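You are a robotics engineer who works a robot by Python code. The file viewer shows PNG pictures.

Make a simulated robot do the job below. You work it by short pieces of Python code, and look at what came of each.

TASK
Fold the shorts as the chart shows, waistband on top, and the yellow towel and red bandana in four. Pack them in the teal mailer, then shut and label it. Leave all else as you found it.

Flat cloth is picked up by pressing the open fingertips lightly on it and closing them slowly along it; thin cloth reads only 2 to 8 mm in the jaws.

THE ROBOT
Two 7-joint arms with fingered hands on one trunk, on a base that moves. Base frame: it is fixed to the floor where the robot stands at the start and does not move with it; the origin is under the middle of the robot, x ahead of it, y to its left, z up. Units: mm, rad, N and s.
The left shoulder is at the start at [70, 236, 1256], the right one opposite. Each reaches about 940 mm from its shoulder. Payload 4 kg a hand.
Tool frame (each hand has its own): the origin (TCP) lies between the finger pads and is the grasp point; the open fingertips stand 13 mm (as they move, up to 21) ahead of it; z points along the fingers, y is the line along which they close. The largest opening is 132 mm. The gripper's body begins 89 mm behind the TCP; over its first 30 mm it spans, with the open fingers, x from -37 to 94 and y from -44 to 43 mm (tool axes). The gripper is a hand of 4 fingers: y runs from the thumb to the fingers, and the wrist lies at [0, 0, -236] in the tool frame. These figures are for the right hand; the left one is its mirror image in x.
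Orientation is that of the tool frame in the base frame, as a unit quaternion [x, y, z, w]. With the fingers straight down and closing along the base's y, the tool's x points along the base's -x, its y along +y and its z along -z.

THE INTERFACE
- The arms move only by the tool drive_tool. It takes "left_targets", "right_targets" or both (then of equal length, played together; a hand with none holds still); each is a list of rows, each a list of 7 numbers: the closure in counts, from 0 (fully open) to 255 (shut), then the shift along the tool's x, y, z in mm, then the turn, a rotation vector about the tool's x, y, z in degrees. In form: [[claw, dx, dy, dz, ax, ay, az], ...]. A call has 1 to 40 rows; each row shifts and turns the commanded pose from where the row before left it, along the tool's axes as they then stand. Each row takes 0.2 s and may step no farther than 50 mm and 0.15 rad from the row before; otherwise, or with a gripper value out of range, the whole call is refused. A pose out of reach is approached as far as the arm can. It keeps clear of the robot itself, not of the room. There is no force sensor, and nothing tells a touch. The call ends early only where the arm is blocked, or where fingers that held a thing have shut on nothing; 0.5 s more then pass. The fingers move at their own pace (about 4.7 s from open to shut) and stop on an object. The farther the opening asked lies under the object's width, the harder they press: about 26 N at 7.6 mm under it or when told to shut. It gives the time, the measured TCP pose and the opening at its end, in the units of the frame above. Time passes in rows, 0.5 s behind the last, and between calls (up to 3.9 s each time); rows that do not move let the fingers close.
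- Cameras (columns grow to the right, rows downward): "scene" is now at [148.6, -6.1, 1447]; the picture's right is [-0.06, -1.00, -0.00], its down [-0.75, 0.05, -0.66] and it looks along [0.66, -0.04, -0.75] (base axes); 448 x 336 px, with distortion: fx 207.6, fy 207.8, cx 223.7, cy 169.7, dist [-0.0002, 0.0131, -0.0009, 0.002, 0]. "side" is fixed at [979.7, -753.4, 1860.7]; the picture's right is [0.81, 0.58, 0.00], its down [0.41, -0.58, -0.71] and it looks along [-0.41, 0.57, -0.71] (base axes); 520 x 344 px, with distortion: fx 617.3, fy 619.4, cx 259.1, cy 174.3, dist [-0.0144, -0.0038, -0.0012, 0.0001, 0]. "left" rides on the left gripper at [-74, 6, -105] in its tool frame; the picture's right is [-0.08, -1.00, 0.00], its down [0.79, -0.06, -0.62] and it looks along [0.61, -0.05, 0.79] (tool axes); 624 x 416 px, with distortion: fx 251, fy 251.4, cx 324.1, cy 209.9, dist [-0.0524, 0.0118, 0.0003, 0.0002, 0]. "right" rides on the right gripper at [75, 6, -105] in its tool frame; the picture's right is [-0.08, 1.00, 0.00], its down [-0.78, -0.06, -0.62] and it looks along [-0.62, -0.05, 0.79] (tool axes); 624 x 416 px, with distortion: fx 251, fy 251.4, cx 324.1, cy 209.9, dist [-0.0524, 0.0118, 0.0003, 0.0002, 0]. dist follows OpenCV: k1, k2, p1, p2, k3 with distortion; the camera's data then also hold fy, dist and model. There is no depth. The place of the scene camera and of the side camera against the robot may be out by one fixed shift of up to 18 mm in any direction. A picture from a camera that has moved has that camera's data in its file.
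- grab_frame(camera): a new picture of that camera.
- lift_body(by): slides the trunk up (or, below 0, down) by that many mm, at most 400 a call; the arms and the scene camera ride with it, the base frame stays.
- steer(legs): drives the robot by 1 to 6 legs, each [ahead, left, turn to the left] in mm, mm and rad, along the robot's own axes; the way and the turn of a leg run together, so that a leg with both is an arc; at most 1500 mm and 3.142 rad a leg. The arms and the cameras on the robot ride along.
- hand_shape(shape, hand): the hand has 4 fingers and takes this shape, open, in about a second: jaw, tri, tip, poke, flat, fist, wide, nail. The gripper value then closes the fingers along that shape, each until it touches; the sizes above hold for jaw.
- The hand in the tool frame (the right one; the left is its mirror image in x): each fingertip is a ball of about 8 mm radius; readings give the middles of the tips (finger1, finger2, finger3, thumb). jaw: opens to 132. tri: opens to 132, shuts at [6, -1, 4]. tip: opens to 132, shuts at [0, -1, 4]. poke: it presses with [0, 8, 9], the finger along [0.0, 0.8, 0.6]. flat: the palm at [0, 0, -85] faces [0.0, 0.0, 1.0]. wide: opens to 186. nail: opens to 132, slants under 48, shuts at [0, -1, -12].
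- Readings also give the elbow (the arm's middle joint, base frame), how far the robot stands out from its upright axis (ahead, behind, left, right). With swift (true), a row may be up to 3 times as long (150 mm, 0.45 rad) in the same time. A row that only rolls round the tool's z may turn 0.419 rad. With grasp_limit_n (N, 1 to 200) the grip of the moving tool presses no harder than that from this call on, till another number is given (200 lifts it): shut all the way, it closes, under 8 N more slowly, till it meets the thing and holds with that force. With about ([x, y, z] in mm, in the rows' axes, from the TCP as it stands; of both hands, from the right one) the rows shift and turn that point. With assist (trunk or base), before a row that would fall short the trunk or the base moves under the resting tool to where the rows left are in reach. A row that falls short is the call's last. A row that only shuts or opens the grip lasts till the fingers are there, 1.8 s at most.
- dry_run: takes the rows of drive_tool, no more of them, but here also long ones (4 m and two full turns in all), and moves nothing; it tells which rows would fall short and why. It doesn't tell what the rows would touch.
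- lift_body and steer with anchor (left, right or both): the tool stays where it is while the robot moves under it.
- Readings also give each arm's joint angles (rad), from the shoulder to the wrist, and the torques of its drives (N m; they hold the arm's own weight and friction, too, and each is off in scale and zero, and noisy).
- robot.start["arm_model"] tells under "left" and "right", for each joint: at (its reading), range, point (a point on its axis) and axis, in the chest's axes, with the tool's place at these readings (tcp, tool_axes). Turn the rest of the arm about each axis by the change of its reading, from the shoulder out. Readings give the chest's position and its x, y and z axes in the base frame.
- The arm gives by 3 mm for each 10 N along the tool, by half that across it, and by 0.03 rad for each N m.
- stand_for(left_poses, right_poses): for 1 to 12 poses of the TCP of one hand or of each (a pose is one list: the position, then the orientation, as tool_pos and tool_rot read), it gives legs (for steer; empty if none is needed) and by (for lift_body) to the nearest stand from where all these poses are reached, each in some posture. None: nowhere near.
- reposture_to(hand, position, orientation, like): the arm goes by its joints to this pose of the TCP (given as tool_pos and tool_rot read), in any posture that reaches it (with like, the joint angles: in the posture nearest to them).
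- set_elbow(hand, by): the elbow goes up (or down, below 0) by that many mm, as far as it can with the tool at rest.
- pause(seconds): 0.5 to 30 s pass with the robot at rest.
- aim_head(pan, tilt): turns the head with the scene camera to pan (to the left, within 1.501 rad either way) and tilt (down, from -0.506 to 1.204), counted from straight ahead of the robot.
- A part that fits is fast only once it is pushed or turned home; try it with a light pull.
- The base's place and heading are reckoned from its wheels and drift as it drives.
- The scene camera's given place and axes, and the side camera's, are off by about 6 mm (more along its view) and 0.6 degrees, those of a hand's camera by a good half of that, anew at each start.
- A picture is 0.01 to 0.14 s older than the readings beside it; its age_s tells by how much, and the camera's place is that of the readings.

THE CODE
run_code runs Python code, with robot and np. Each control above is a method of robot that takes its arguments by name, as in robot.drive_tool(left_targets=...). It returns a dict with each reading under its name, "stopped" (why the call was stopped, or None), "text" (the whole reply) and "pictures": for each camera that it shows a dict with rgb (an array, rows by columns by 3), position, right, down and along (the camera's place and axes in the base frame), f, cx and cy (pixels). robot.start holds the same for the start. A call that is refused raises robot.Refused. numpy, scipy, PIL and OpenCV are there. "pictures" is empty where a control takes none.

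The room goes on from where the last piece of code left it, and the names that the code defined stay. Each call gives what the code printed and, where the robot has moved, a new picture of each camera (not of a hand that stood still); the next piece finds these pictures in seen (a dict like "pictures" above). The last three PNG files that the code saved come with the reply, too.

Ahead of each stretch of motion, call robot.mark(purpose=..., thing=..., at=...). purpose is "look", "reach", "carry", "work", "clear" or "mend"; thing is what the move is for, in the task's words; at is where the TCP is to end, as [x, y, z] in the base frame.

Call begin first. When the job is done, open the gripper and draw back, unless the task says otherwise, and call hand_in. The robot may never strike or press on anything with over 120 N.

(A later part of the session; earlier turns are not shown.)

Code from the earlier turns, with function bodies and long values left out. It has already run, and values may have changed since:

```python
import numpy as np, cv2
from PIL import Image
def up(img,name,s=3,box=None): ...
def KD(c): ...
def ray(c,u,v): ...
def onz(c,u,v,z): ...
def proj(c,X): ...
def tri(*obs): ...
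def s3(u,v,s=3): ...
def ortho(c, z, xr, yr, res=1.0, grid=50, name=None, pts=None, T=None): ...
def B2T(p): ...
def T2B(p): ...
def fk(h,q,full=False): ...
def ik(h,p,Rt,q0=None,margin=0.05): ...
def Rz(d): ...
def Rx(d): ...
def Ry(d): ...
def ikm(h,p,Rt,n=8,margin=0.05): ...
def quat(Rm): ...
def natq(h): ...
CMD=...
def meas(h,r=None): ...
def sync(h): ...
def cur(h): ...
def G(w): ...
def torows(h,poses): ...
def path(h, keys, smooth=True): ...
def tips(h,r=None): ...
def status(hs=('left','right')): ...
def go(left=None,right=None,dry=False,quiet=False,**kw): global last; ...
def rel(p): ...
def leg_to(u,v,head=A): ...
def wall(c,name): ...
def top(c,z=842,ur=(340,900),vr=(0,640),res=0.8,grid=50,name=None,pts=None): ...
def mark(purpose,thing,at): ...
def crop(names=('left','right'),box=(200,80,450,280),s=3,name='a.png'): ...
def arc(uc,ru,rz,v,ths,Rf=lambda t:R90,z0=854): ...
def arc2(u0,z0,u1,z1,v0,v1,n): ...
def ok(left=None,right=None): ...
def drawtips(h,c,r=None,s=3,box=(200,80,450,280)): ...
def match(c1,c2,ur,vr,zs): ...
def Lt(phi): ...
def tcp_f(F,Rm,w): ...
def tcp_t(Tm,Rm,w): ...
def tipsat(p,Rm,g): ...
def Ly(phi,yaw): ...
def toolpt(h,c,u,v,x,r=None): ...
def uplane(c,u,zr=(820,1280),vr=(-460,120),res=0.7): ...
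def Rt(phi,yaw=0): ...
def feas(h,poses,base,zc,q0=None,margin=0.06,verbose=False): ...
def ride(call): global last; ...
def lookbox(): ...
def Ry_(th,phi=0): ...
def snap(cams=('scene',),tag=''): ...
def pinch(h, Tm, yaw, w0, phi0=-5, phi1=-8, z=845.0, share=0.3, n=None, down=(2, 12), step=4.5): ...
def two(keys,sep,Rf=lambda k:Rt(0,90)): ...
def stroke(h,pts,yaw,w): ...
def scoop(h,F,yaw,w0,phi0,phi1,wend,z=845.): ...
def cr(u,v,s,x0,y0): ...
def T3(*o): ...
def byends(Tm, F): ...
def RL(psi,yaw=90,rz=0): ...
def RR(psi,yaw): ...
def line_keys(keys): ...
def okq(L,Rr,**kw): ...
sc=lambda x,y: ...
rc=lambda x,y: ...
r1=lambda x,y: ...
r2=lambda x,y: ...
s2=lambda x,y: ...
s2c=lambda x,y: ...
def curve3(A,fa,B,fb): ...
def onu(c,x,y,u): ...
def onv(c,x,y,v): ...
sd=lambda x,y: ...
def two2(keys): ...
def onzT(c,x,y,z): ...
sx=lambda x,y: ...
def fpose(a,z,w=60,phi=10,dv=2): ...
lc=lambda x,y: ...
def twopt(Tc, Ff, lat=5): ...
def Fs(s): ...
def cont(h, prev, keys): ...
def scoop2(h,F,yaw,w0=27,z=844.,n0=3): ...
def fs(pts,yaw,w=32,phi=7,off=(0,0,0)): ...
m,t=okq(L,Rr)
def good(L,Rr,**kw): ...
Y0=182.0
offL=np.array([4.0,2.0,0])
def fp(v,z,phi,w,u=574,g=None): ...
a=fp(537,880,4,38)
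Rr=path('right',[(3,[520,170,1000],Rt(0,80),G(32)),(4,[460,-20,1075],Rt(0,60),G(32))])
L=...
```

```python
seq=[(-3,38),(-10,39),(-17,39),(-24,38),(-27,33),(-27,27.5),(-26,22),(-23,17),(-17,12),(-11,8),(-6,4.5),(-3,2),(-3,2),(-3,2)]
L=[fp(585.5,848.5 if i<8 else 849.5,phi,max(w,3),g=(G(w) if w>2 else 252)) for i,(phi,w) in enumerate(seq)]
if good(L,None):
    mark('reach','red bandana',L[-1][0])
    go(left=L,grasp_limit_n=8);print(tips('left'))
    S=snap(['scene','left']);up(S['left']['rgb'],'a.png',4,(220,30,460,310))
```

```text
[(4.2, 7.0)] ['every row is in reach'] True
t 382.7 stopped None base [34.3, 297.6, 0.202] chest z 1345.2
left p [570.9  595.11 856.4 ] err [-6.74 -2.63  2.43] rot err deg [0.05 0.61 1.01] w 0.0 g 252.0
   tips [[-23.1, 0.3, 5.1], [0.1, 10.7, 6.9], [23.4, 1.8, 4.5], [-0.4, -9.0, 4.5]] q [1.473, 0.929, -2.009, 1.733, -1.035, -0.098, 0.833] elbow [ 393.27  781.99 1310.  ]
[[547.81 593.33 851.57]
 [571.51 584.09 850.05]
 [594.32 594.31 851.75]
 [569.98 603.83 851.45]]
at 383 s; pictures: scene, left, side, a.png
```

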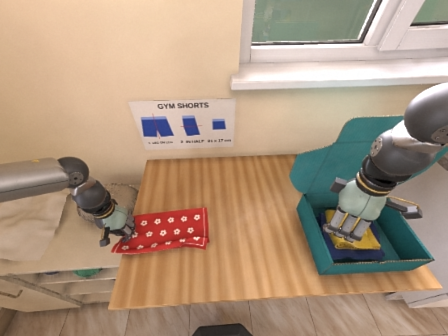

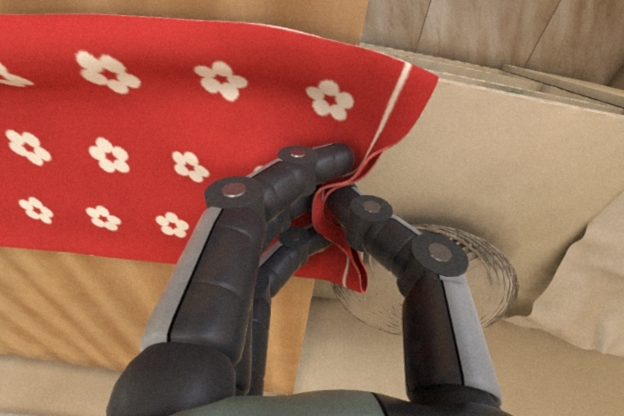

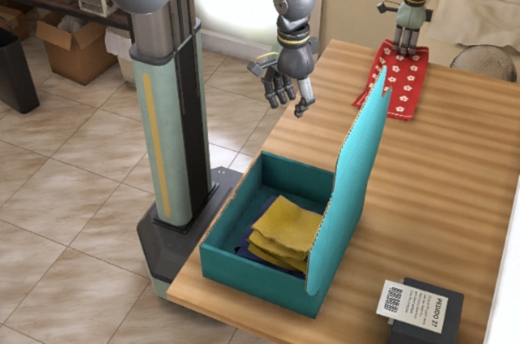

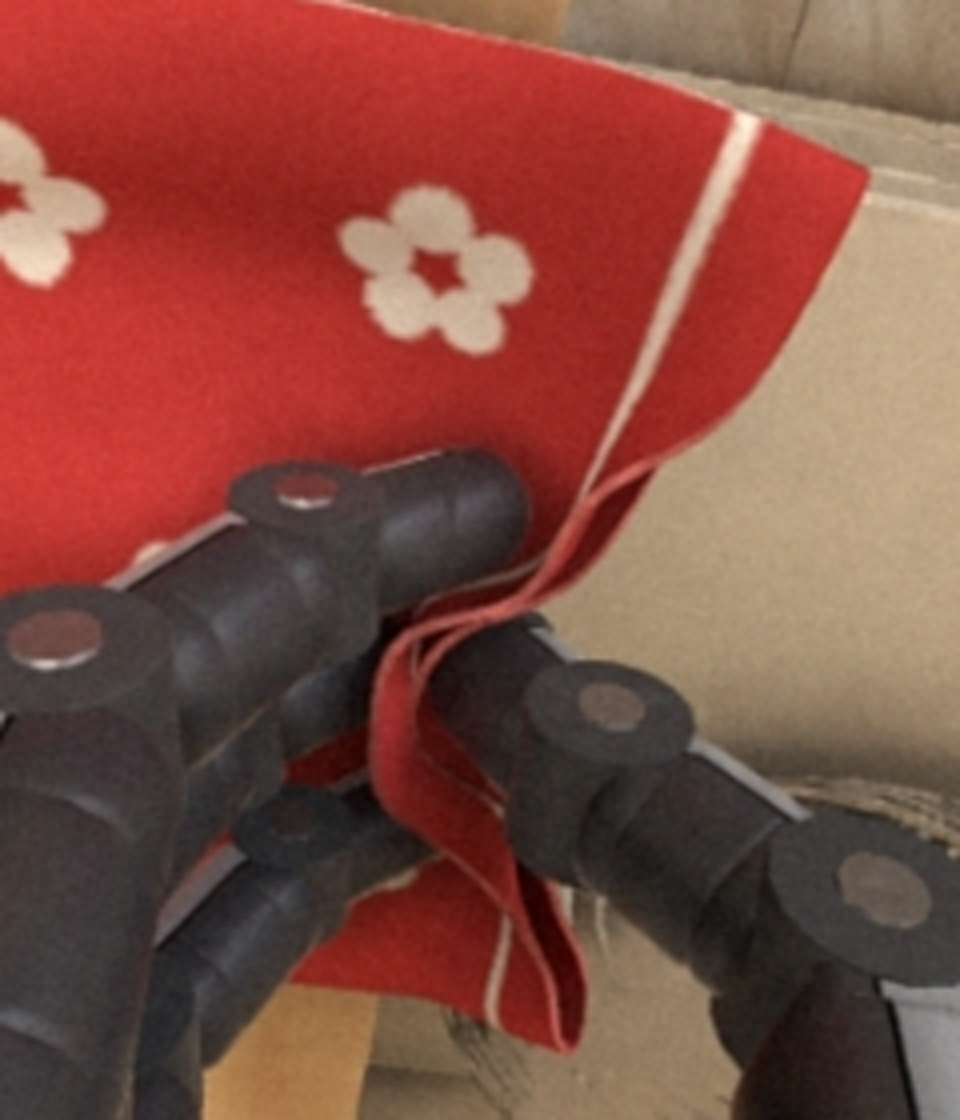

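```python
SC=dict(S['scene'],cx=S['scene']['cx']-2.2,cy=S['scene']['cy']-0.8)
Image.fromarray(top(SC,843,(460,700),(260,660),0.45,20)).save('b.png')
p,Rm,g=cur('left')
L=path('left',[(2,p+[0,-4,16],Rt(-2,182),252),(2,[579,572,908],Rt(2,182),252),(2,[580,525,952],Rt(8,182),252),(2,[582,465,970],Rt(16,182),252),(2,[583,410,950],Rt(28,182),252)])
if good(L,None):
    mark('work','red bandana',[585,335,864])
    go(left=L,grasp_limit_n=3);print(tips('left'))
    S=snap(['scene','left','side']);up(S['left']['rgb'],'a.png',3,(130,0,520,330))
    up(S['side']['rgb'],'c.png',9,(335,20,455,140))
```

```text
[(33.2, 6.0)] ['every row is in reach'] True
t 385.6 stopped None base [34.3, 297.5, 0.202] chest z 1346.9
left p [580.09 407.87 950.5 ] err [-2.91 -2.13  0.5 ] rot err deg [0.28 0.46 0.88] w 0.0 g 252.0
   tips [[-23.2, -1.0, 4.9], [0.1, 10.7, 6.9], [23.7, 1.1, 3.8], [-0.2, -7.2, 3.6]] q [1.806, -0.08, -2.313, 1.564, -1.319, 0.276, 1.566] elbow [ 503.48  469.03 1406.8 ]
[[556.73 409.9  946.84]
 [580.41 401.73 939.35]
 [603.69 409.89 946.45]
 [579.49 415.89 950.75]]
at 386 s; pictures: scene, left, side, b.png, a.png, c.png
```

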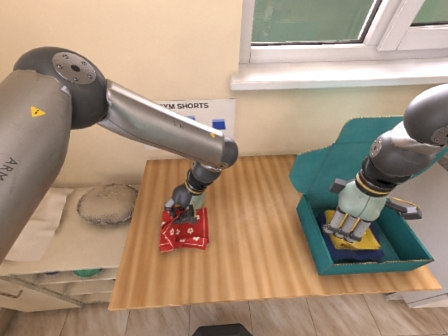

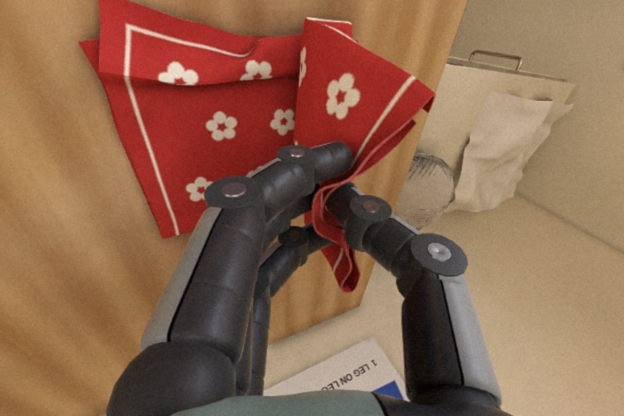

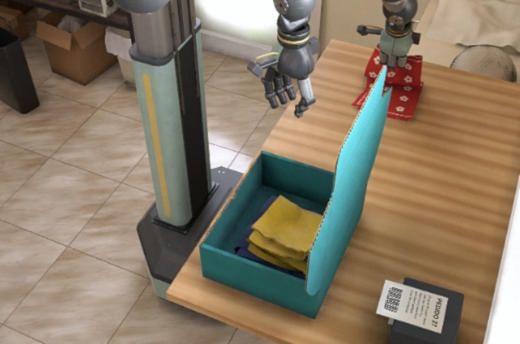

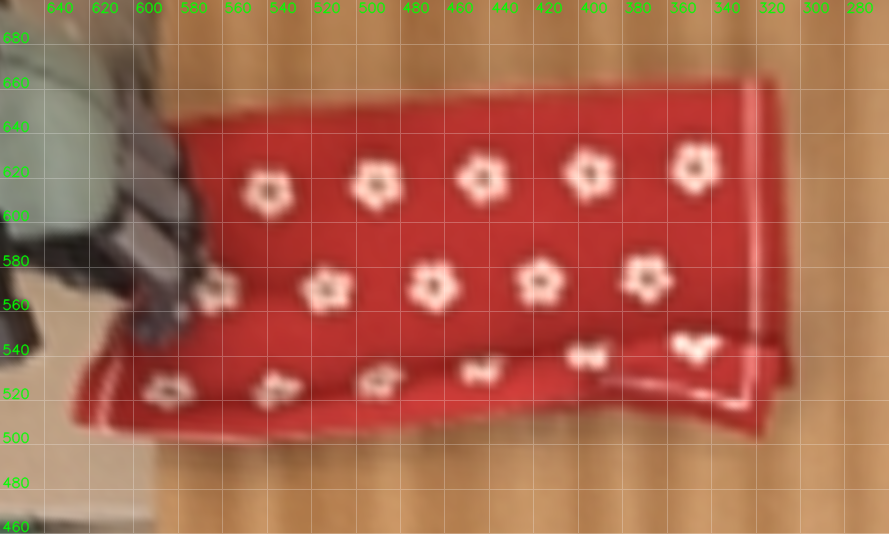

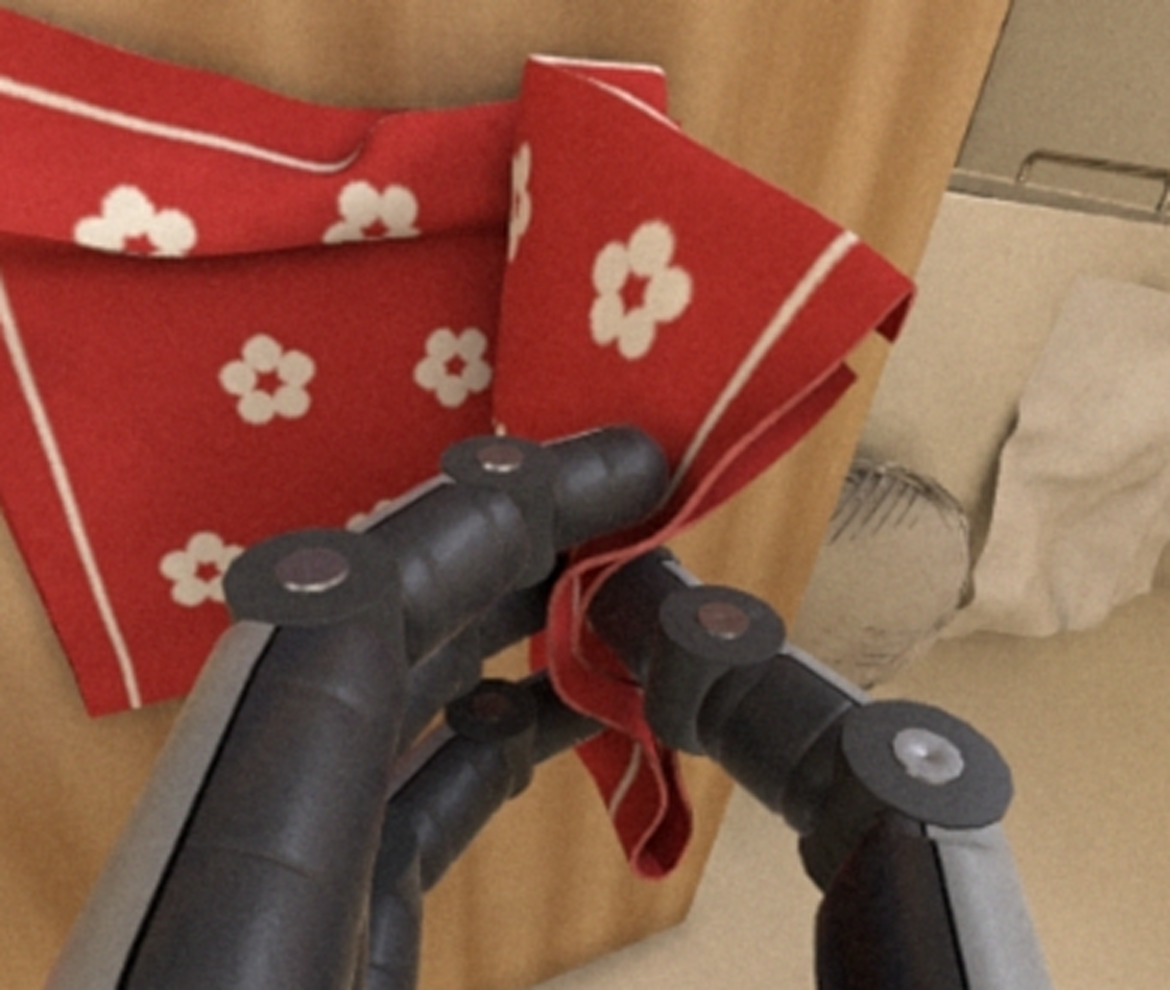

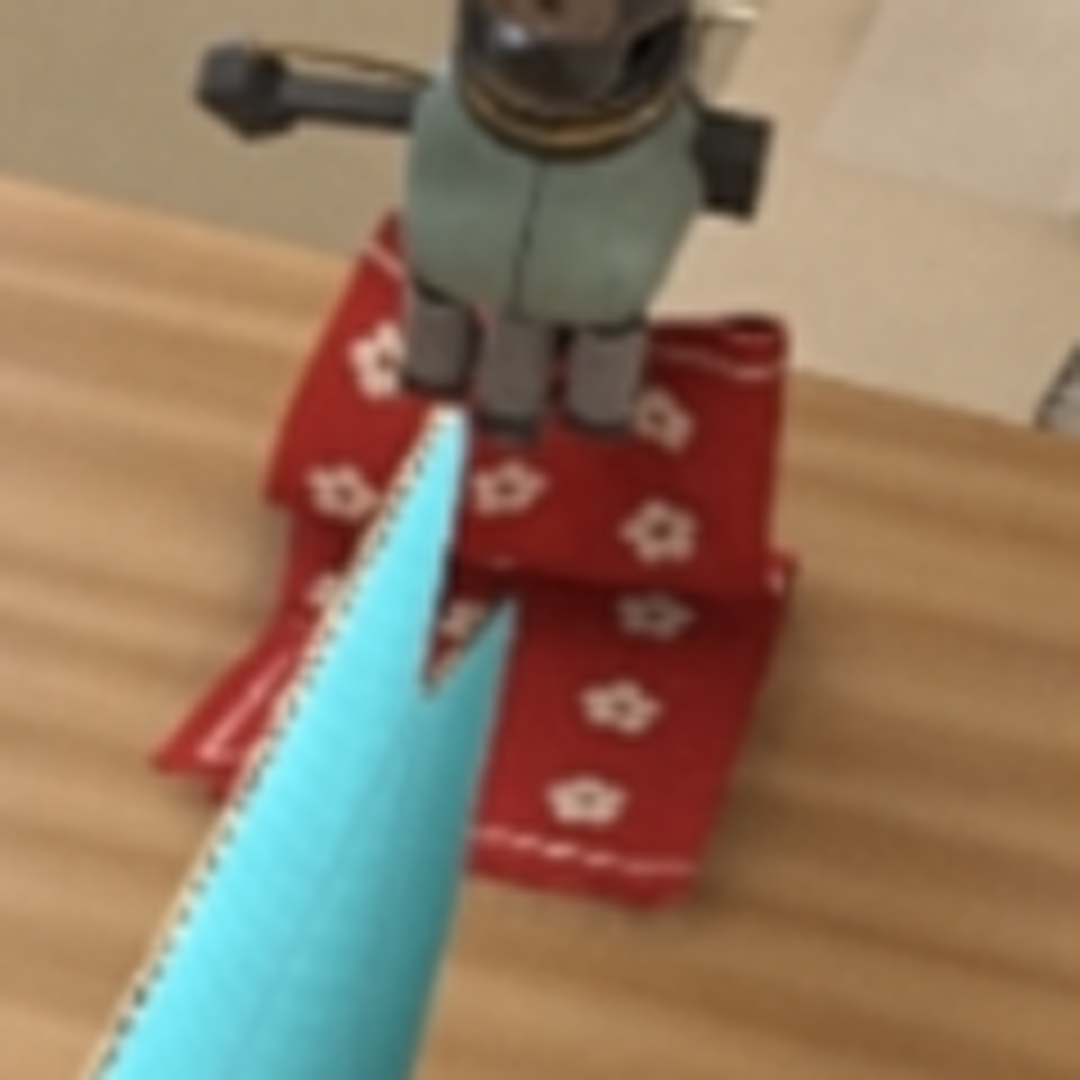

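```python
print(onzT(S['left'],130+88/3-.5,716/3-.5,843),onzT(S['left'],80,42,841),onzT(S['left'],130,170,843))
for phi in (46,42,38):
    L=path('left',[(2,[586,370,918],Rt((28+phi)/2+2,182.5),252),(2,[588,343,885],Rt(phi,182.5),252),(2,[588,333,868],Rt(phi,182.5),252)])
    if good(L,None): break
go(left=L,grasp_limit_n=3)
S=snap(['scene','left','side']);up(S['left']['rgb'],'a.png',3,(200,0,590,330))
up(S['side']['rgb'],'c.png',9,(335,20,455,140))
up(S['scene']['rgb'],'b.png',12,(145,190,230,265))
```

```text
[670.7 312.3 843. ] [528.9 308.9 841. ] [605.  310.4 843. ]
[(27.0, 5.5)] ['left hand would fall short: row 3, 4, 5 (row 3: joint 2, 5 at its end (1 is at the shoulder); short by 23.0 mm and 0.052 rad; no clear posture reaches the last pose from here; it does with the base 0.0 mm ahead and -100.0 to the l'] False
[(27.0, 4.5)] ['left hand would fall short: row 3, 4, 5 (row 3: joint 2, 5 at its end (1 is at the shoulder); short by 13.0 mm and 0.035 rad; no clear posture reaches the last pose from here; it does with the base -71.0 mm ahead and -71.0 to the '] False
[(27.0, 3.5)] ['left hand would fall short: row 4, 5 (row 4: joint 2, 5 at its end (1 is at the shoulder); short by 17.0 mm and 0.035 rad; the last pose is in reach with the trunk moved by 50.0 mm; with assist the robot looks for a place from whi'] False
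t 388.1 stopped None base [34.3, 297.6, 0.202] chest z 1345.8
left p [584.91 352.72 898.3 ] err [-3.09 19.72 30.3 ] rot err deg [-1.48  0.51  1.15] w 0.0 g 252.0
   tips [[-23.2, -1.0, 4.9], [0.1, 10.7, 6.9], [23.7, 1.1, 3.8], [-0.2, -7.2, 3.6]] q [1.573, -0.398, -2.436, 1.073, -1.456, 0.377, 1.433] elbow [ 476.23  367.46 1323.  ]
at 388 s; pictures: scene, left, side, a.png, c.png, b.png
```

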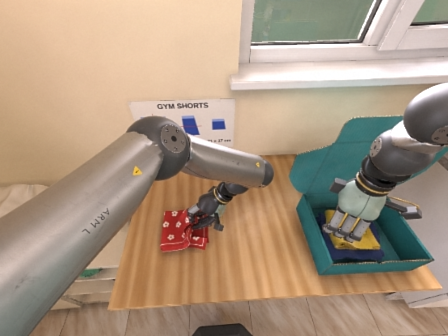

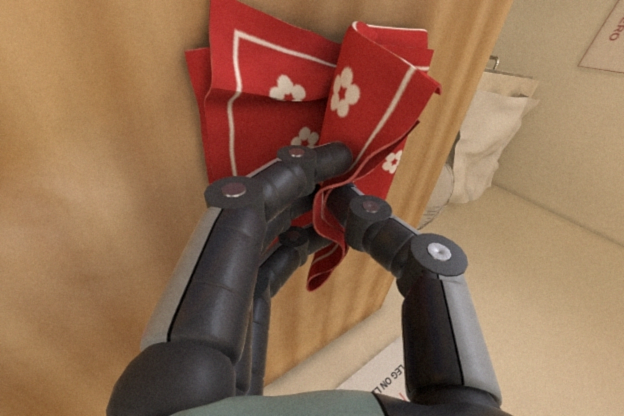

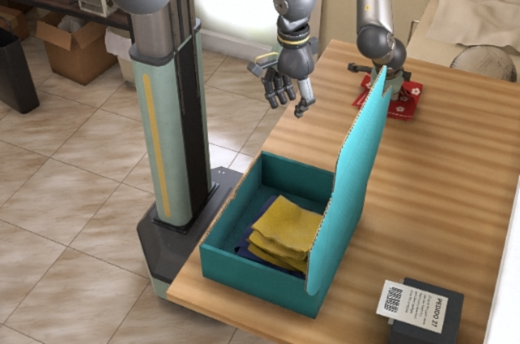

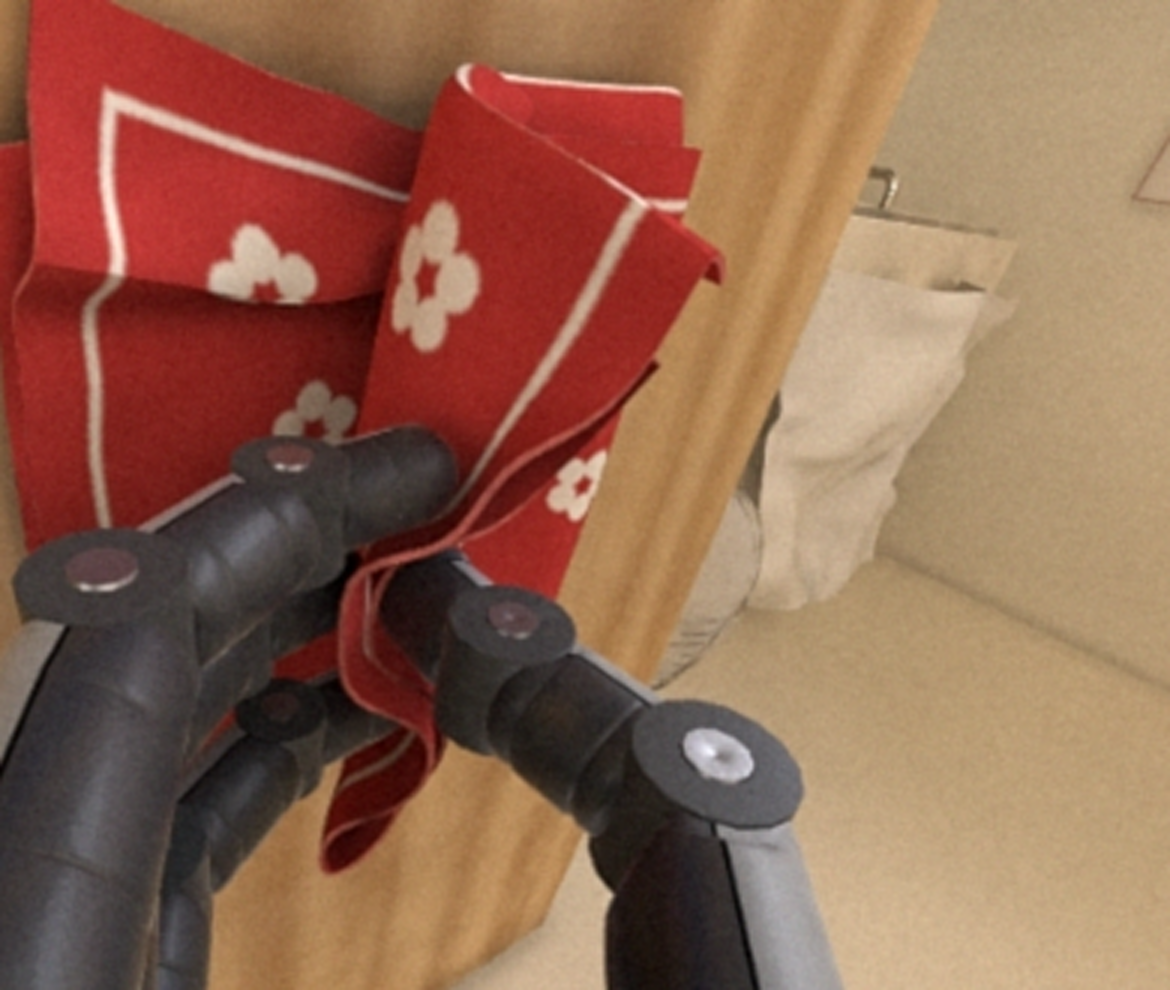

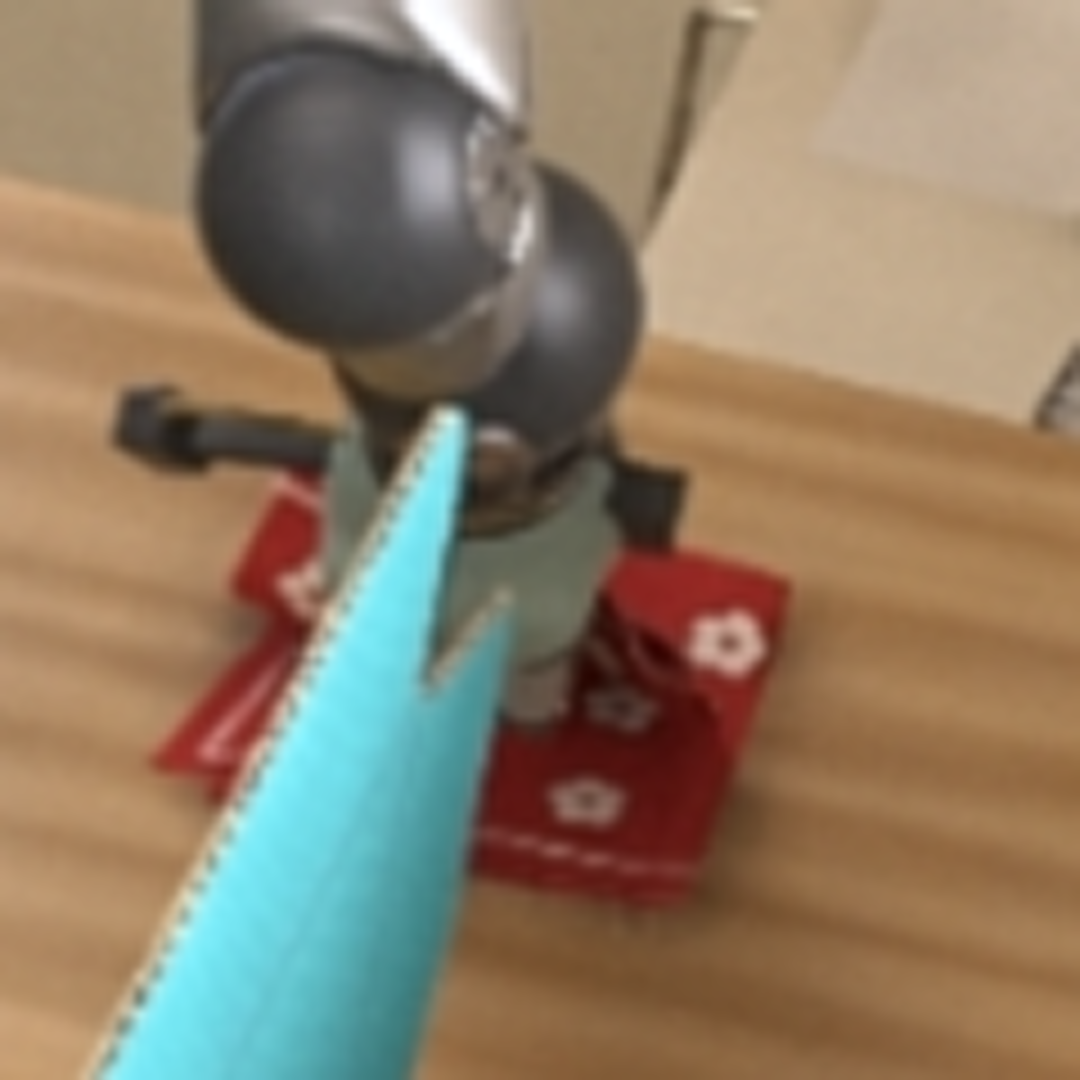

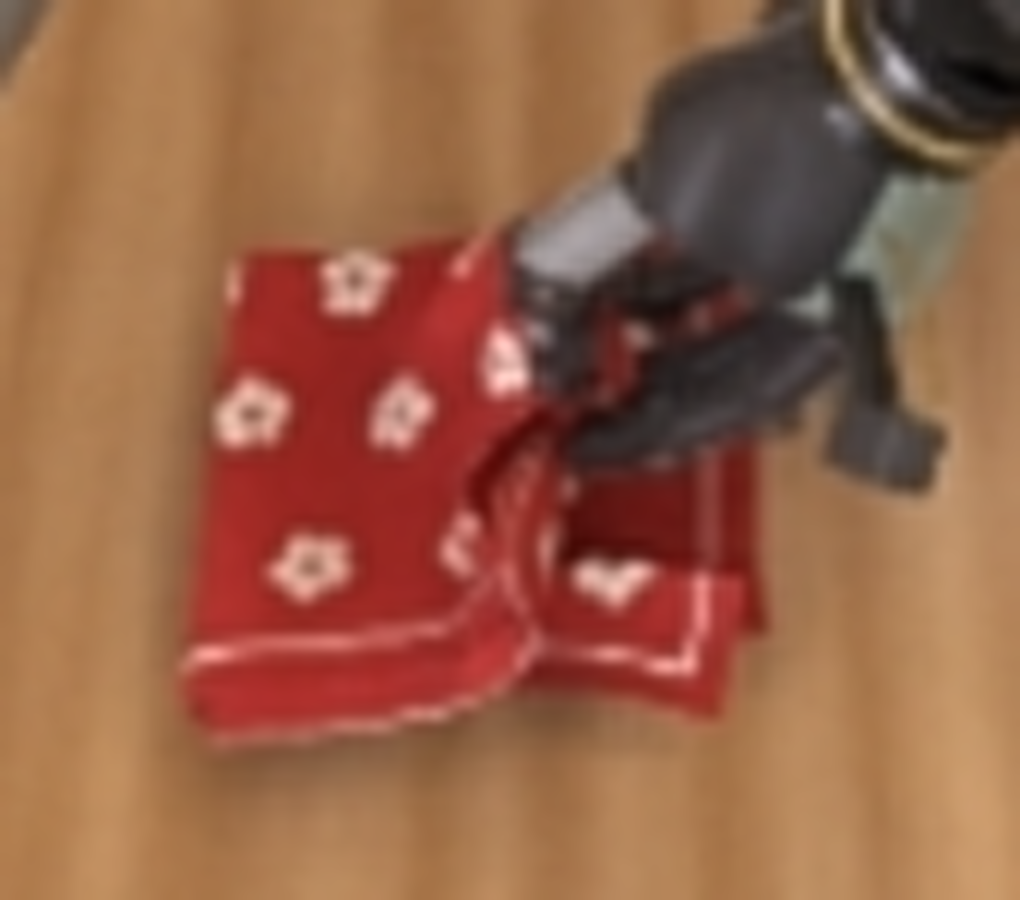

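```python
sync('left');CMD['left']['g']=252.
print(cur('left'))
for phi in (34,32,30,28,26):
    L=path('left',[(2,[586,341,882],Rt((36+phi)/2-1,183.3),252),(2,[586,331,867],Rt(phi,183.3),252)])
    Lt_=cont('left',L,[(3,[586,322,868],Rt(phi-3,183.3),G(16))])
    if good(Lt_,None): break
else: L=None
if L:
    go(left=L,grasp_limit_n=3)
    S=snap(['scene','left','side']);up(S['left']['rgb'],'a.png',3,(200,0,590,330))
    up(S['scene']['rgb'],'b.png',12,(145,190,230,265))
```

```text
(array([584.91, 352.72, 898.3 ]), array([[ 1.  ,  0.04, -0.05],
       [ 0.06, -0.8 ,  0.59],
       [-0.01, -0.6 , -0.8 ]]), 252.0)
[(10.3, 1.3)] ['every row is in reach'] True
t 389.5 stopped None base [34.3, 297.6, 0.202] chest z 1344.9
left p [584.56 331.95 866.8 ] err [-1.44  0.95 -0.2 ] rot err deg [-0.25 -0.22 -0.16] w 0.0 g 252.0
   tips [[-23.2, -1.0, 4.9], [0.1, 10.7, 6.9], [23.7, 1.1, 3.8], [-0.2, -7.2, 3.6]] q [1.471, -0.407, -2.391, 0.963, -1.459, 0.283, 1.403] elbow [ 471.25  363.19 1292.1 ]
at 390 s; pictures: scene, left, side, a.png, b.png
```

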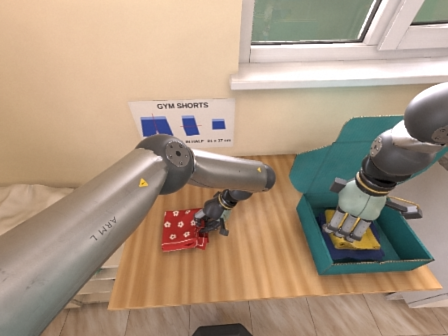

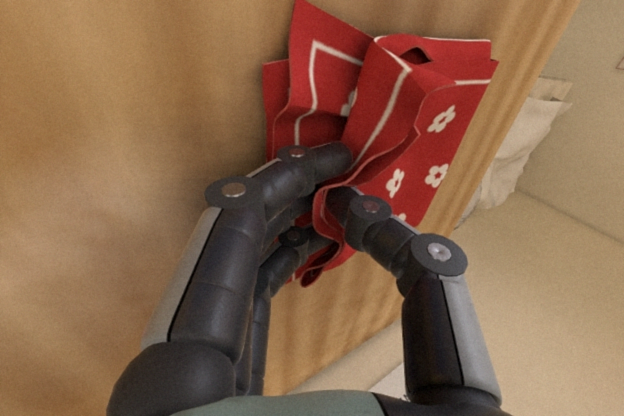

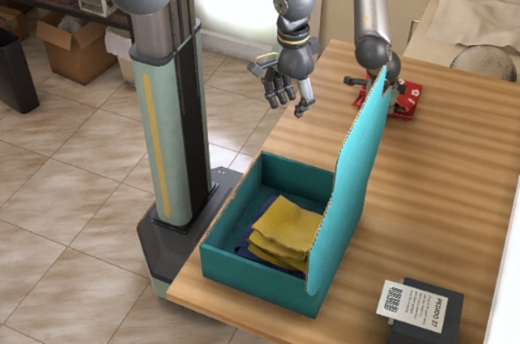

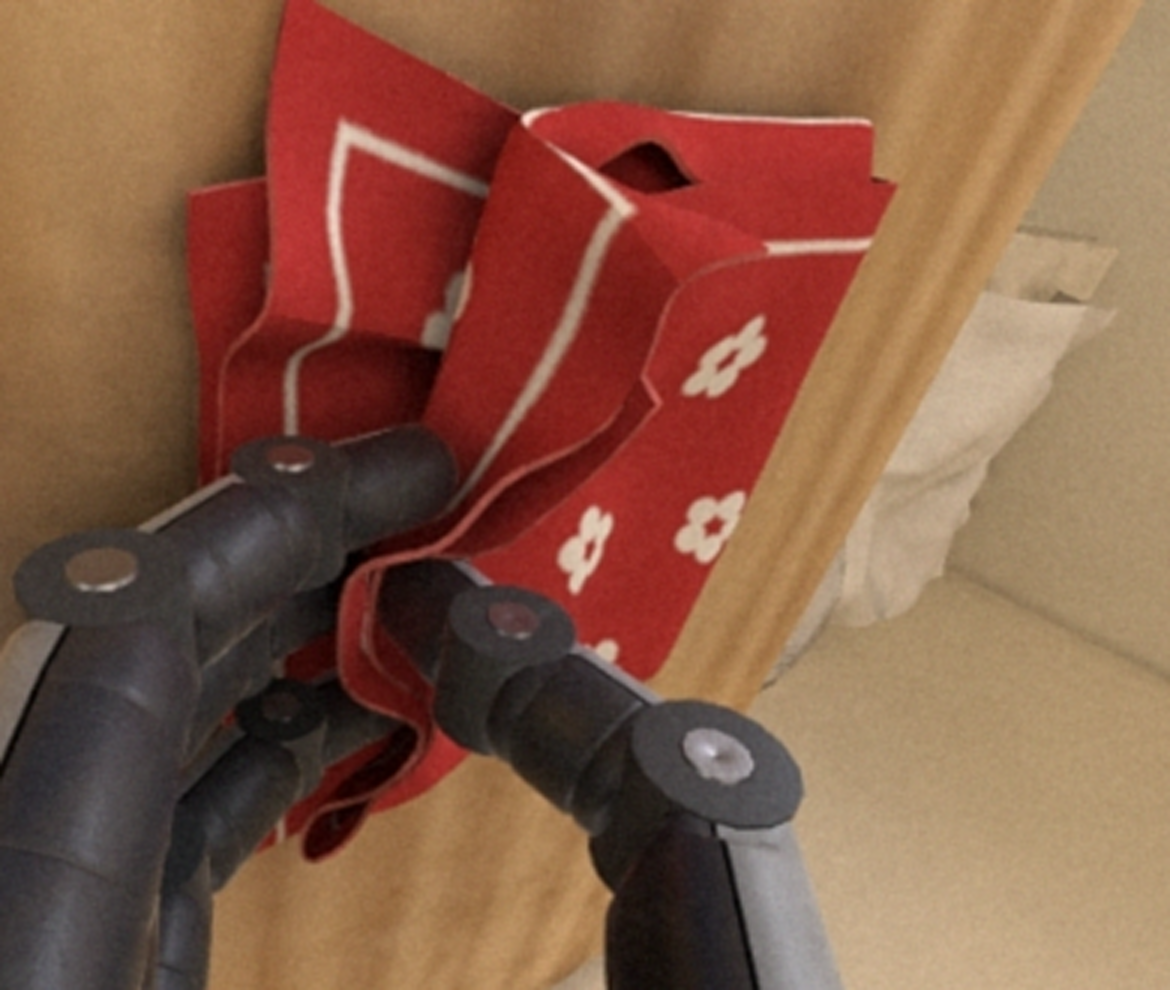

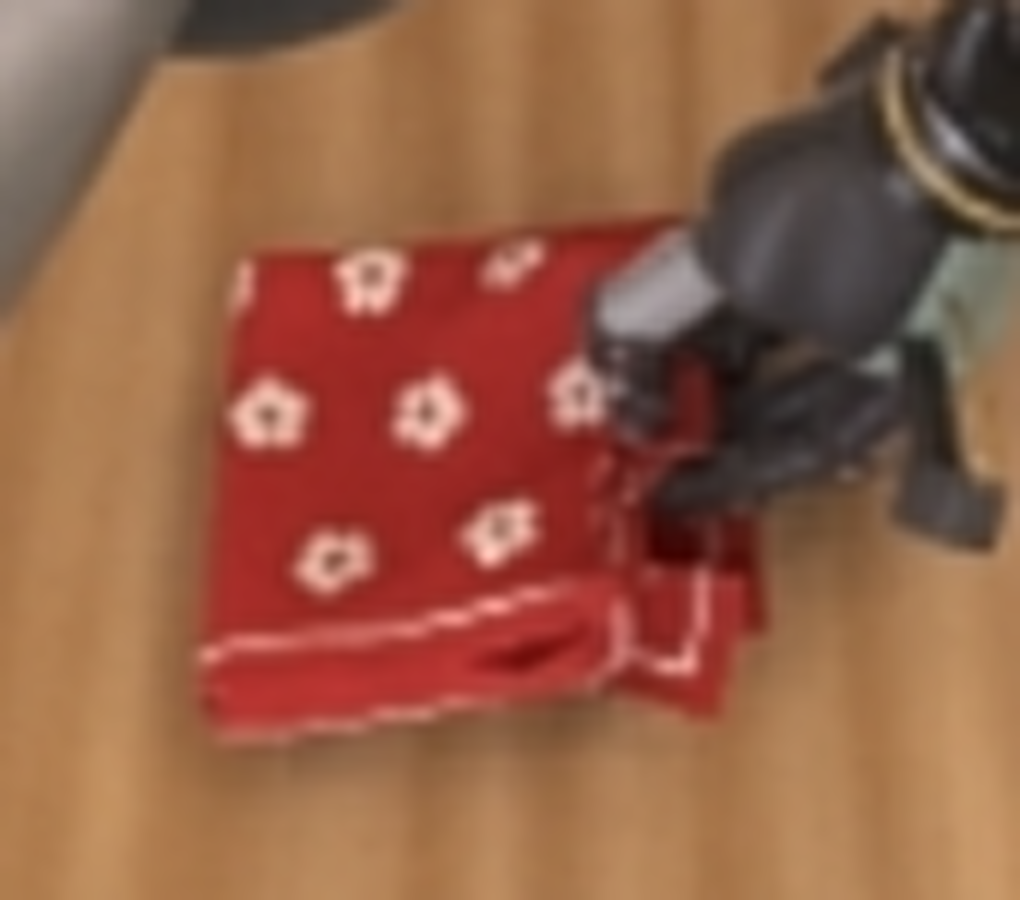

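```python
L=path('left',[(3,[586,323,868],Rt(30,183.3),G(16)),(3,[586,308,870],Rt(22,183.3),G(32))])
if good(L,None):
    go(left=L,grasp_limit_n=10);print(tips('left'))
    S=snap(['scene','left','side']);up(S['left']['rgb'],'a.png',3,(230,0,620,330))
    up(S['scene']['rgb'],'b.png',12,(145,190,230,265))
```

```text
[(5.9, 2.7)] ['every row is in reach'] True
t 391.2 stopped None base [34.3, 297.6, 0.202] chest z 1344.9
left p [585.09 307.63 870.5 ] err [-0.91 -0.37  0.5 ] rot err deg [ 0.1   0.01 -0.11] w 26.8 g 193.0
   tips [[-23.1, 22.5, 5.7], [-0.2, 22.1, 4.9], [23.2, 21.6, 5.0], [-0.2, -22.7, 4.1]] q [1.546, -0.246, -2.238, 1.185, -1.33, 0.19, 1.487] elbow [ 494.63  411.53 1318.  ]
[[563.07 287.67 856.75]
 [585.93 289.01 857.65]
 [609.27 290.81 857.74]
 [583.64 330.15 875.24]]
at 391 s; pictures: scene, left, side, a.png, b.png
```

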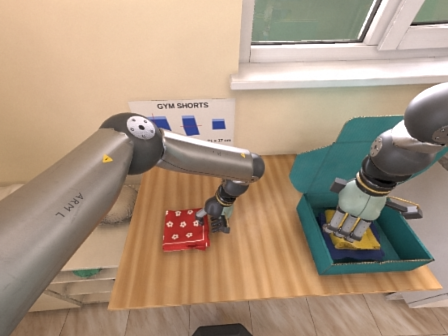

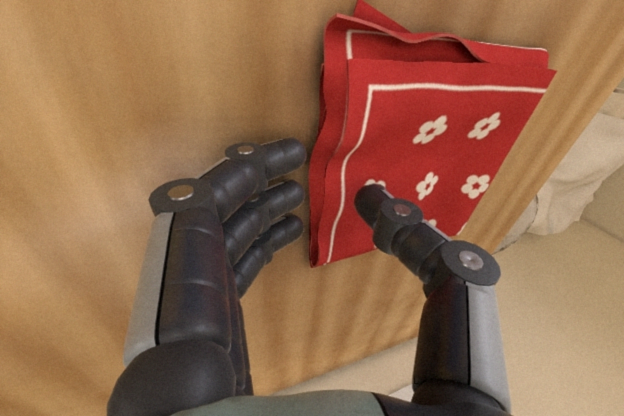

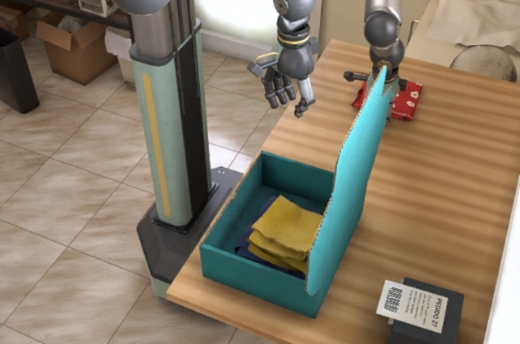

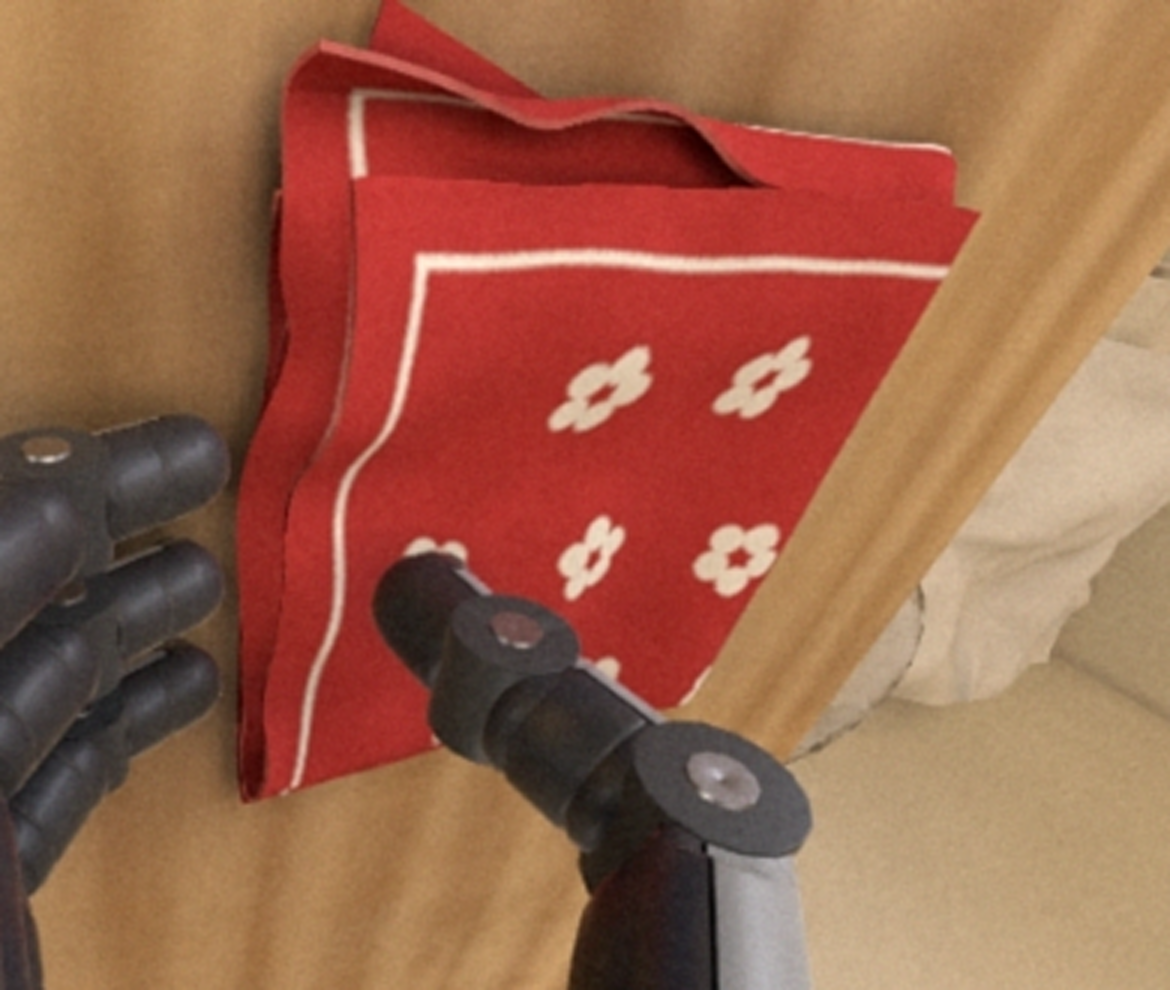

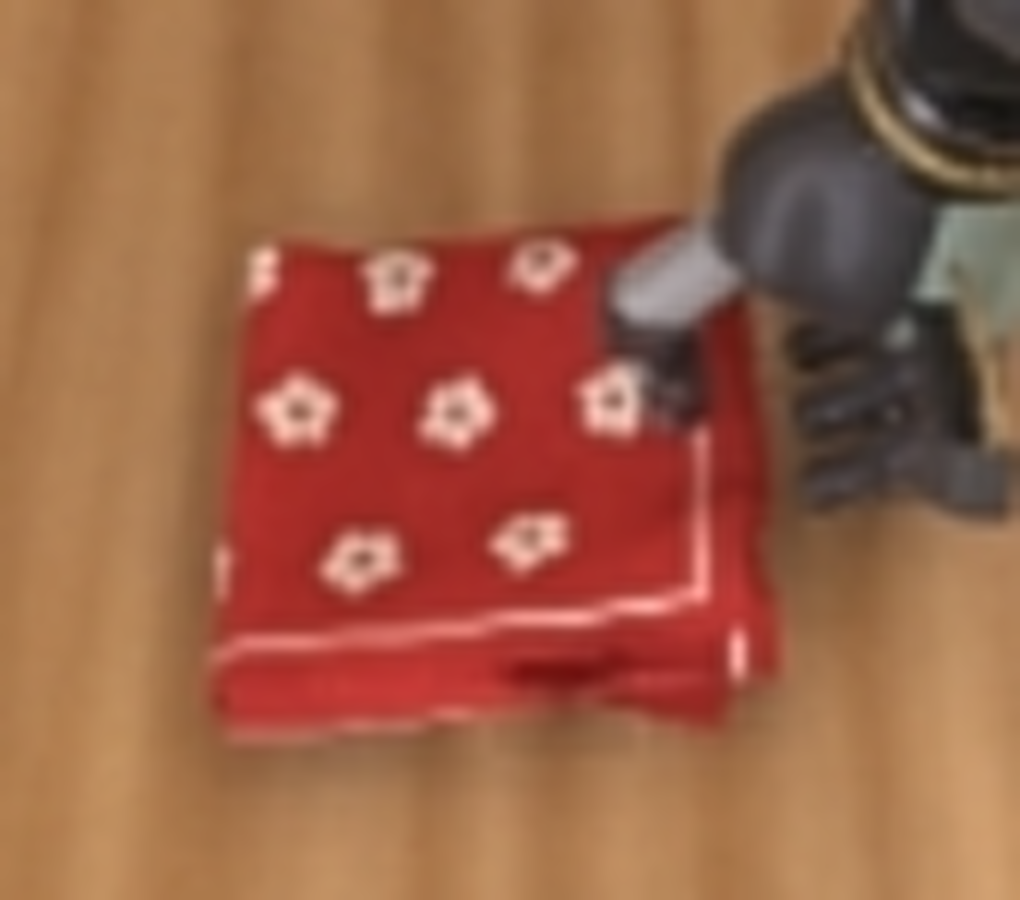

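```python
R0=Rt(-6,183.3)
L=path('left',[(2,[586,318,905],Rt(14,183.3),G(32)),(4,tcp_t([583,468,888],R0,32),R0,G(32))])
if good(L,None):
    mark('reach','red bandana',tcp_t([583,468,846],R0,32))
    go(left=L);print(tips('left'))
    S=snap(['scene','left','side'])
    SC=dict(S['scene'],cx=S['scene']['cx']-2.2,cy=S['scene']['cy']-0.8)
    Image.fromarray(np.hstack([top(S['left'],849,(470,690),(280,500),0.35,20),top(SC,849,(470,690),(280,500),0.35,20)])).save('b.png')
    up(S['side']['rgb'],'c.png',11,(340,55,440,135))
```

```text
[(45.9, 5.0)] ['every row is in reach'] True
t 392.9 stopped None base [34.2, 297.6, 0.202] chest z 1351.8
left p [583.3  443.26 894.2 ] err [-1.14  0.21  0.05] rot err deg [-0.01  0.09 -0.26] w 32.0 g 193.0
   tips [[-23.1, 23.7, 4.9], [-0.1, 24.5, 5.3], [22.5, 24.4, 5.0], [0.5, -25.5, 3.4]] q [1.639, 0.586, -2.154, 1.801, -0.927, -0.03, 1.229] elbow [ 468.28  690.72 1354.9 ]
[[561.51 417.99 891.84]
 [584.52 418.37 891.49]
 [607.08 419.7  891.74]
 [582.46 468.26 888.15]]
at 393 s; pictures: scene, left, side, b.png, c.png
```

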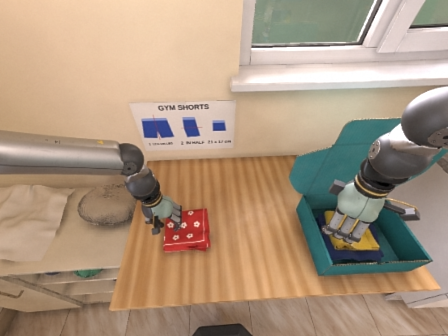

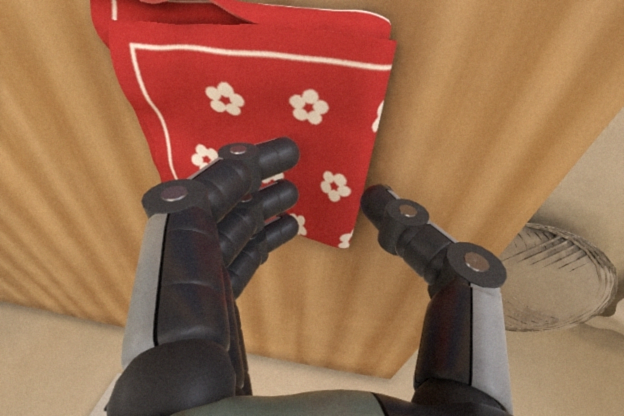

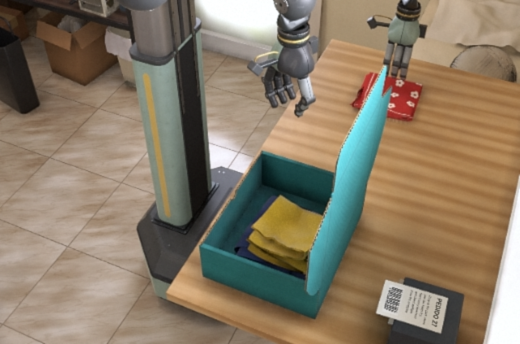

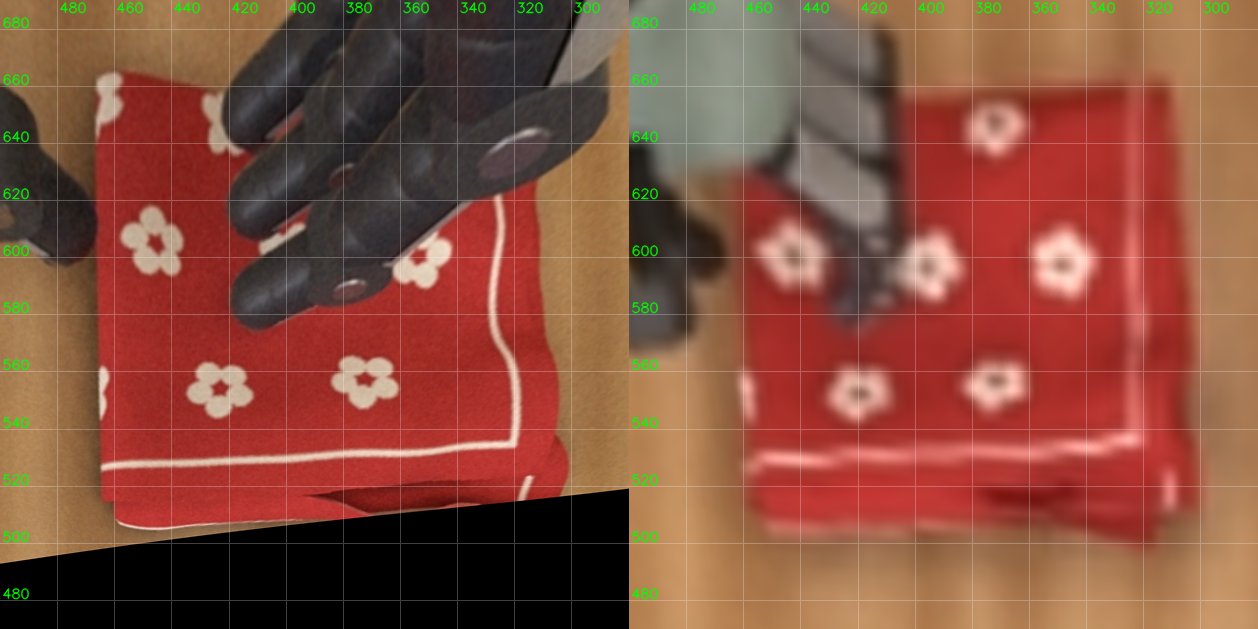

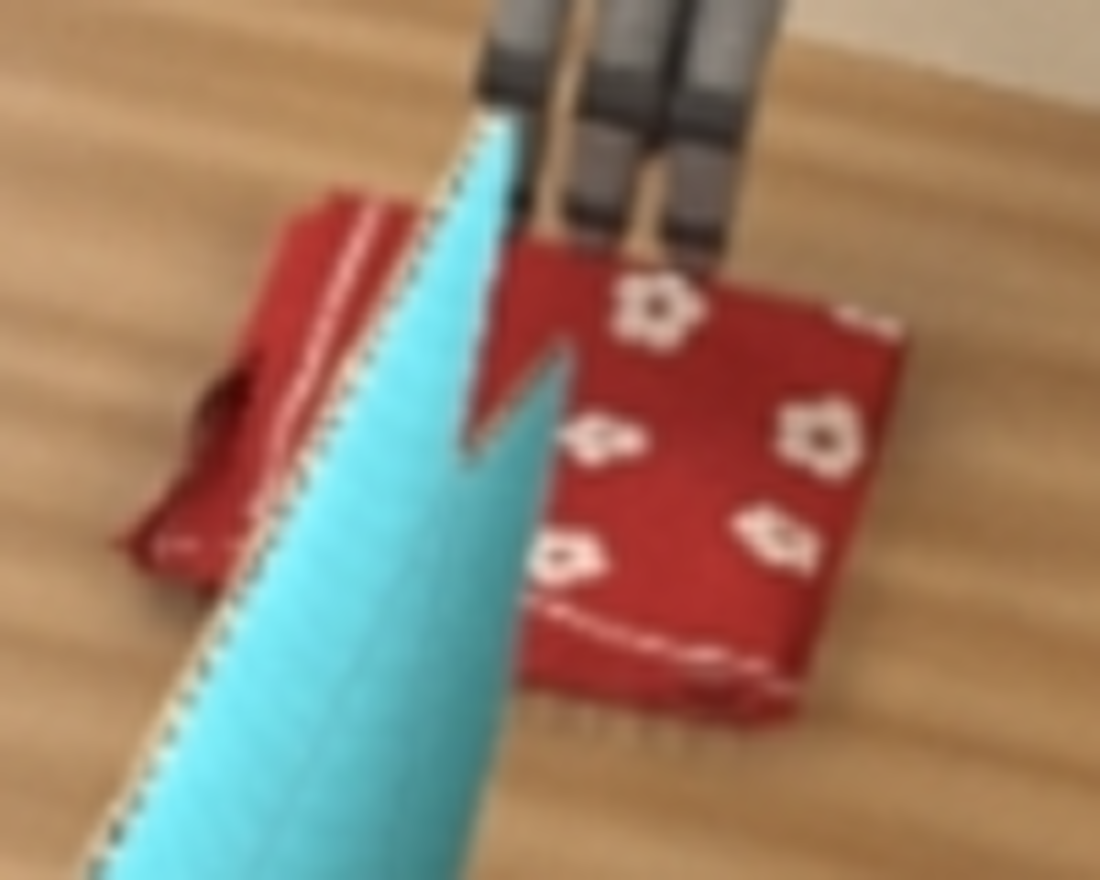

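```python
P=pinch('left',(582,475),182,33,phi0=-6,phi1=-13,z=845.5,share=0.15,down=(2,14))
if good(P,None):
    go(left=P,grasp_limit_n=10);print(tips('left'))
    S=snap(['scene','left']);up(S['left']['rgb'],'a.png',3,(160,0,480,320))
```

```text
[(17.0, 0.9)] ['every row is in reach'] True
t 396.0 stopped None base [34.3, 297.5, 0.202] chest z 1345.1
left p [582.43 440.07 852.4 ] err [-0.79  0.12  0.2 ] rot err deg [-0.09 -0.16 -0.02] w 12.2 g 255.0
   tips [[-22.6, 10.1, 3.2], [-0.6, 11.8, 3.5], [23.5, 9.7, 3.6], [0.1, -8.6, 0.7]] q [1.539, 0.658, -2.152, 1.756, -0.775, -0.028, 1.086] elbow [ 455.42  711.79 1318.9 ]
[[560.21 428.73 851.51]
 [582.26 427.77 851.66]
 [606.27 430.62 851.15]
 [582.25 448.29 849.77]]
at 396 s; pictures: scene, left, side, a.png
```

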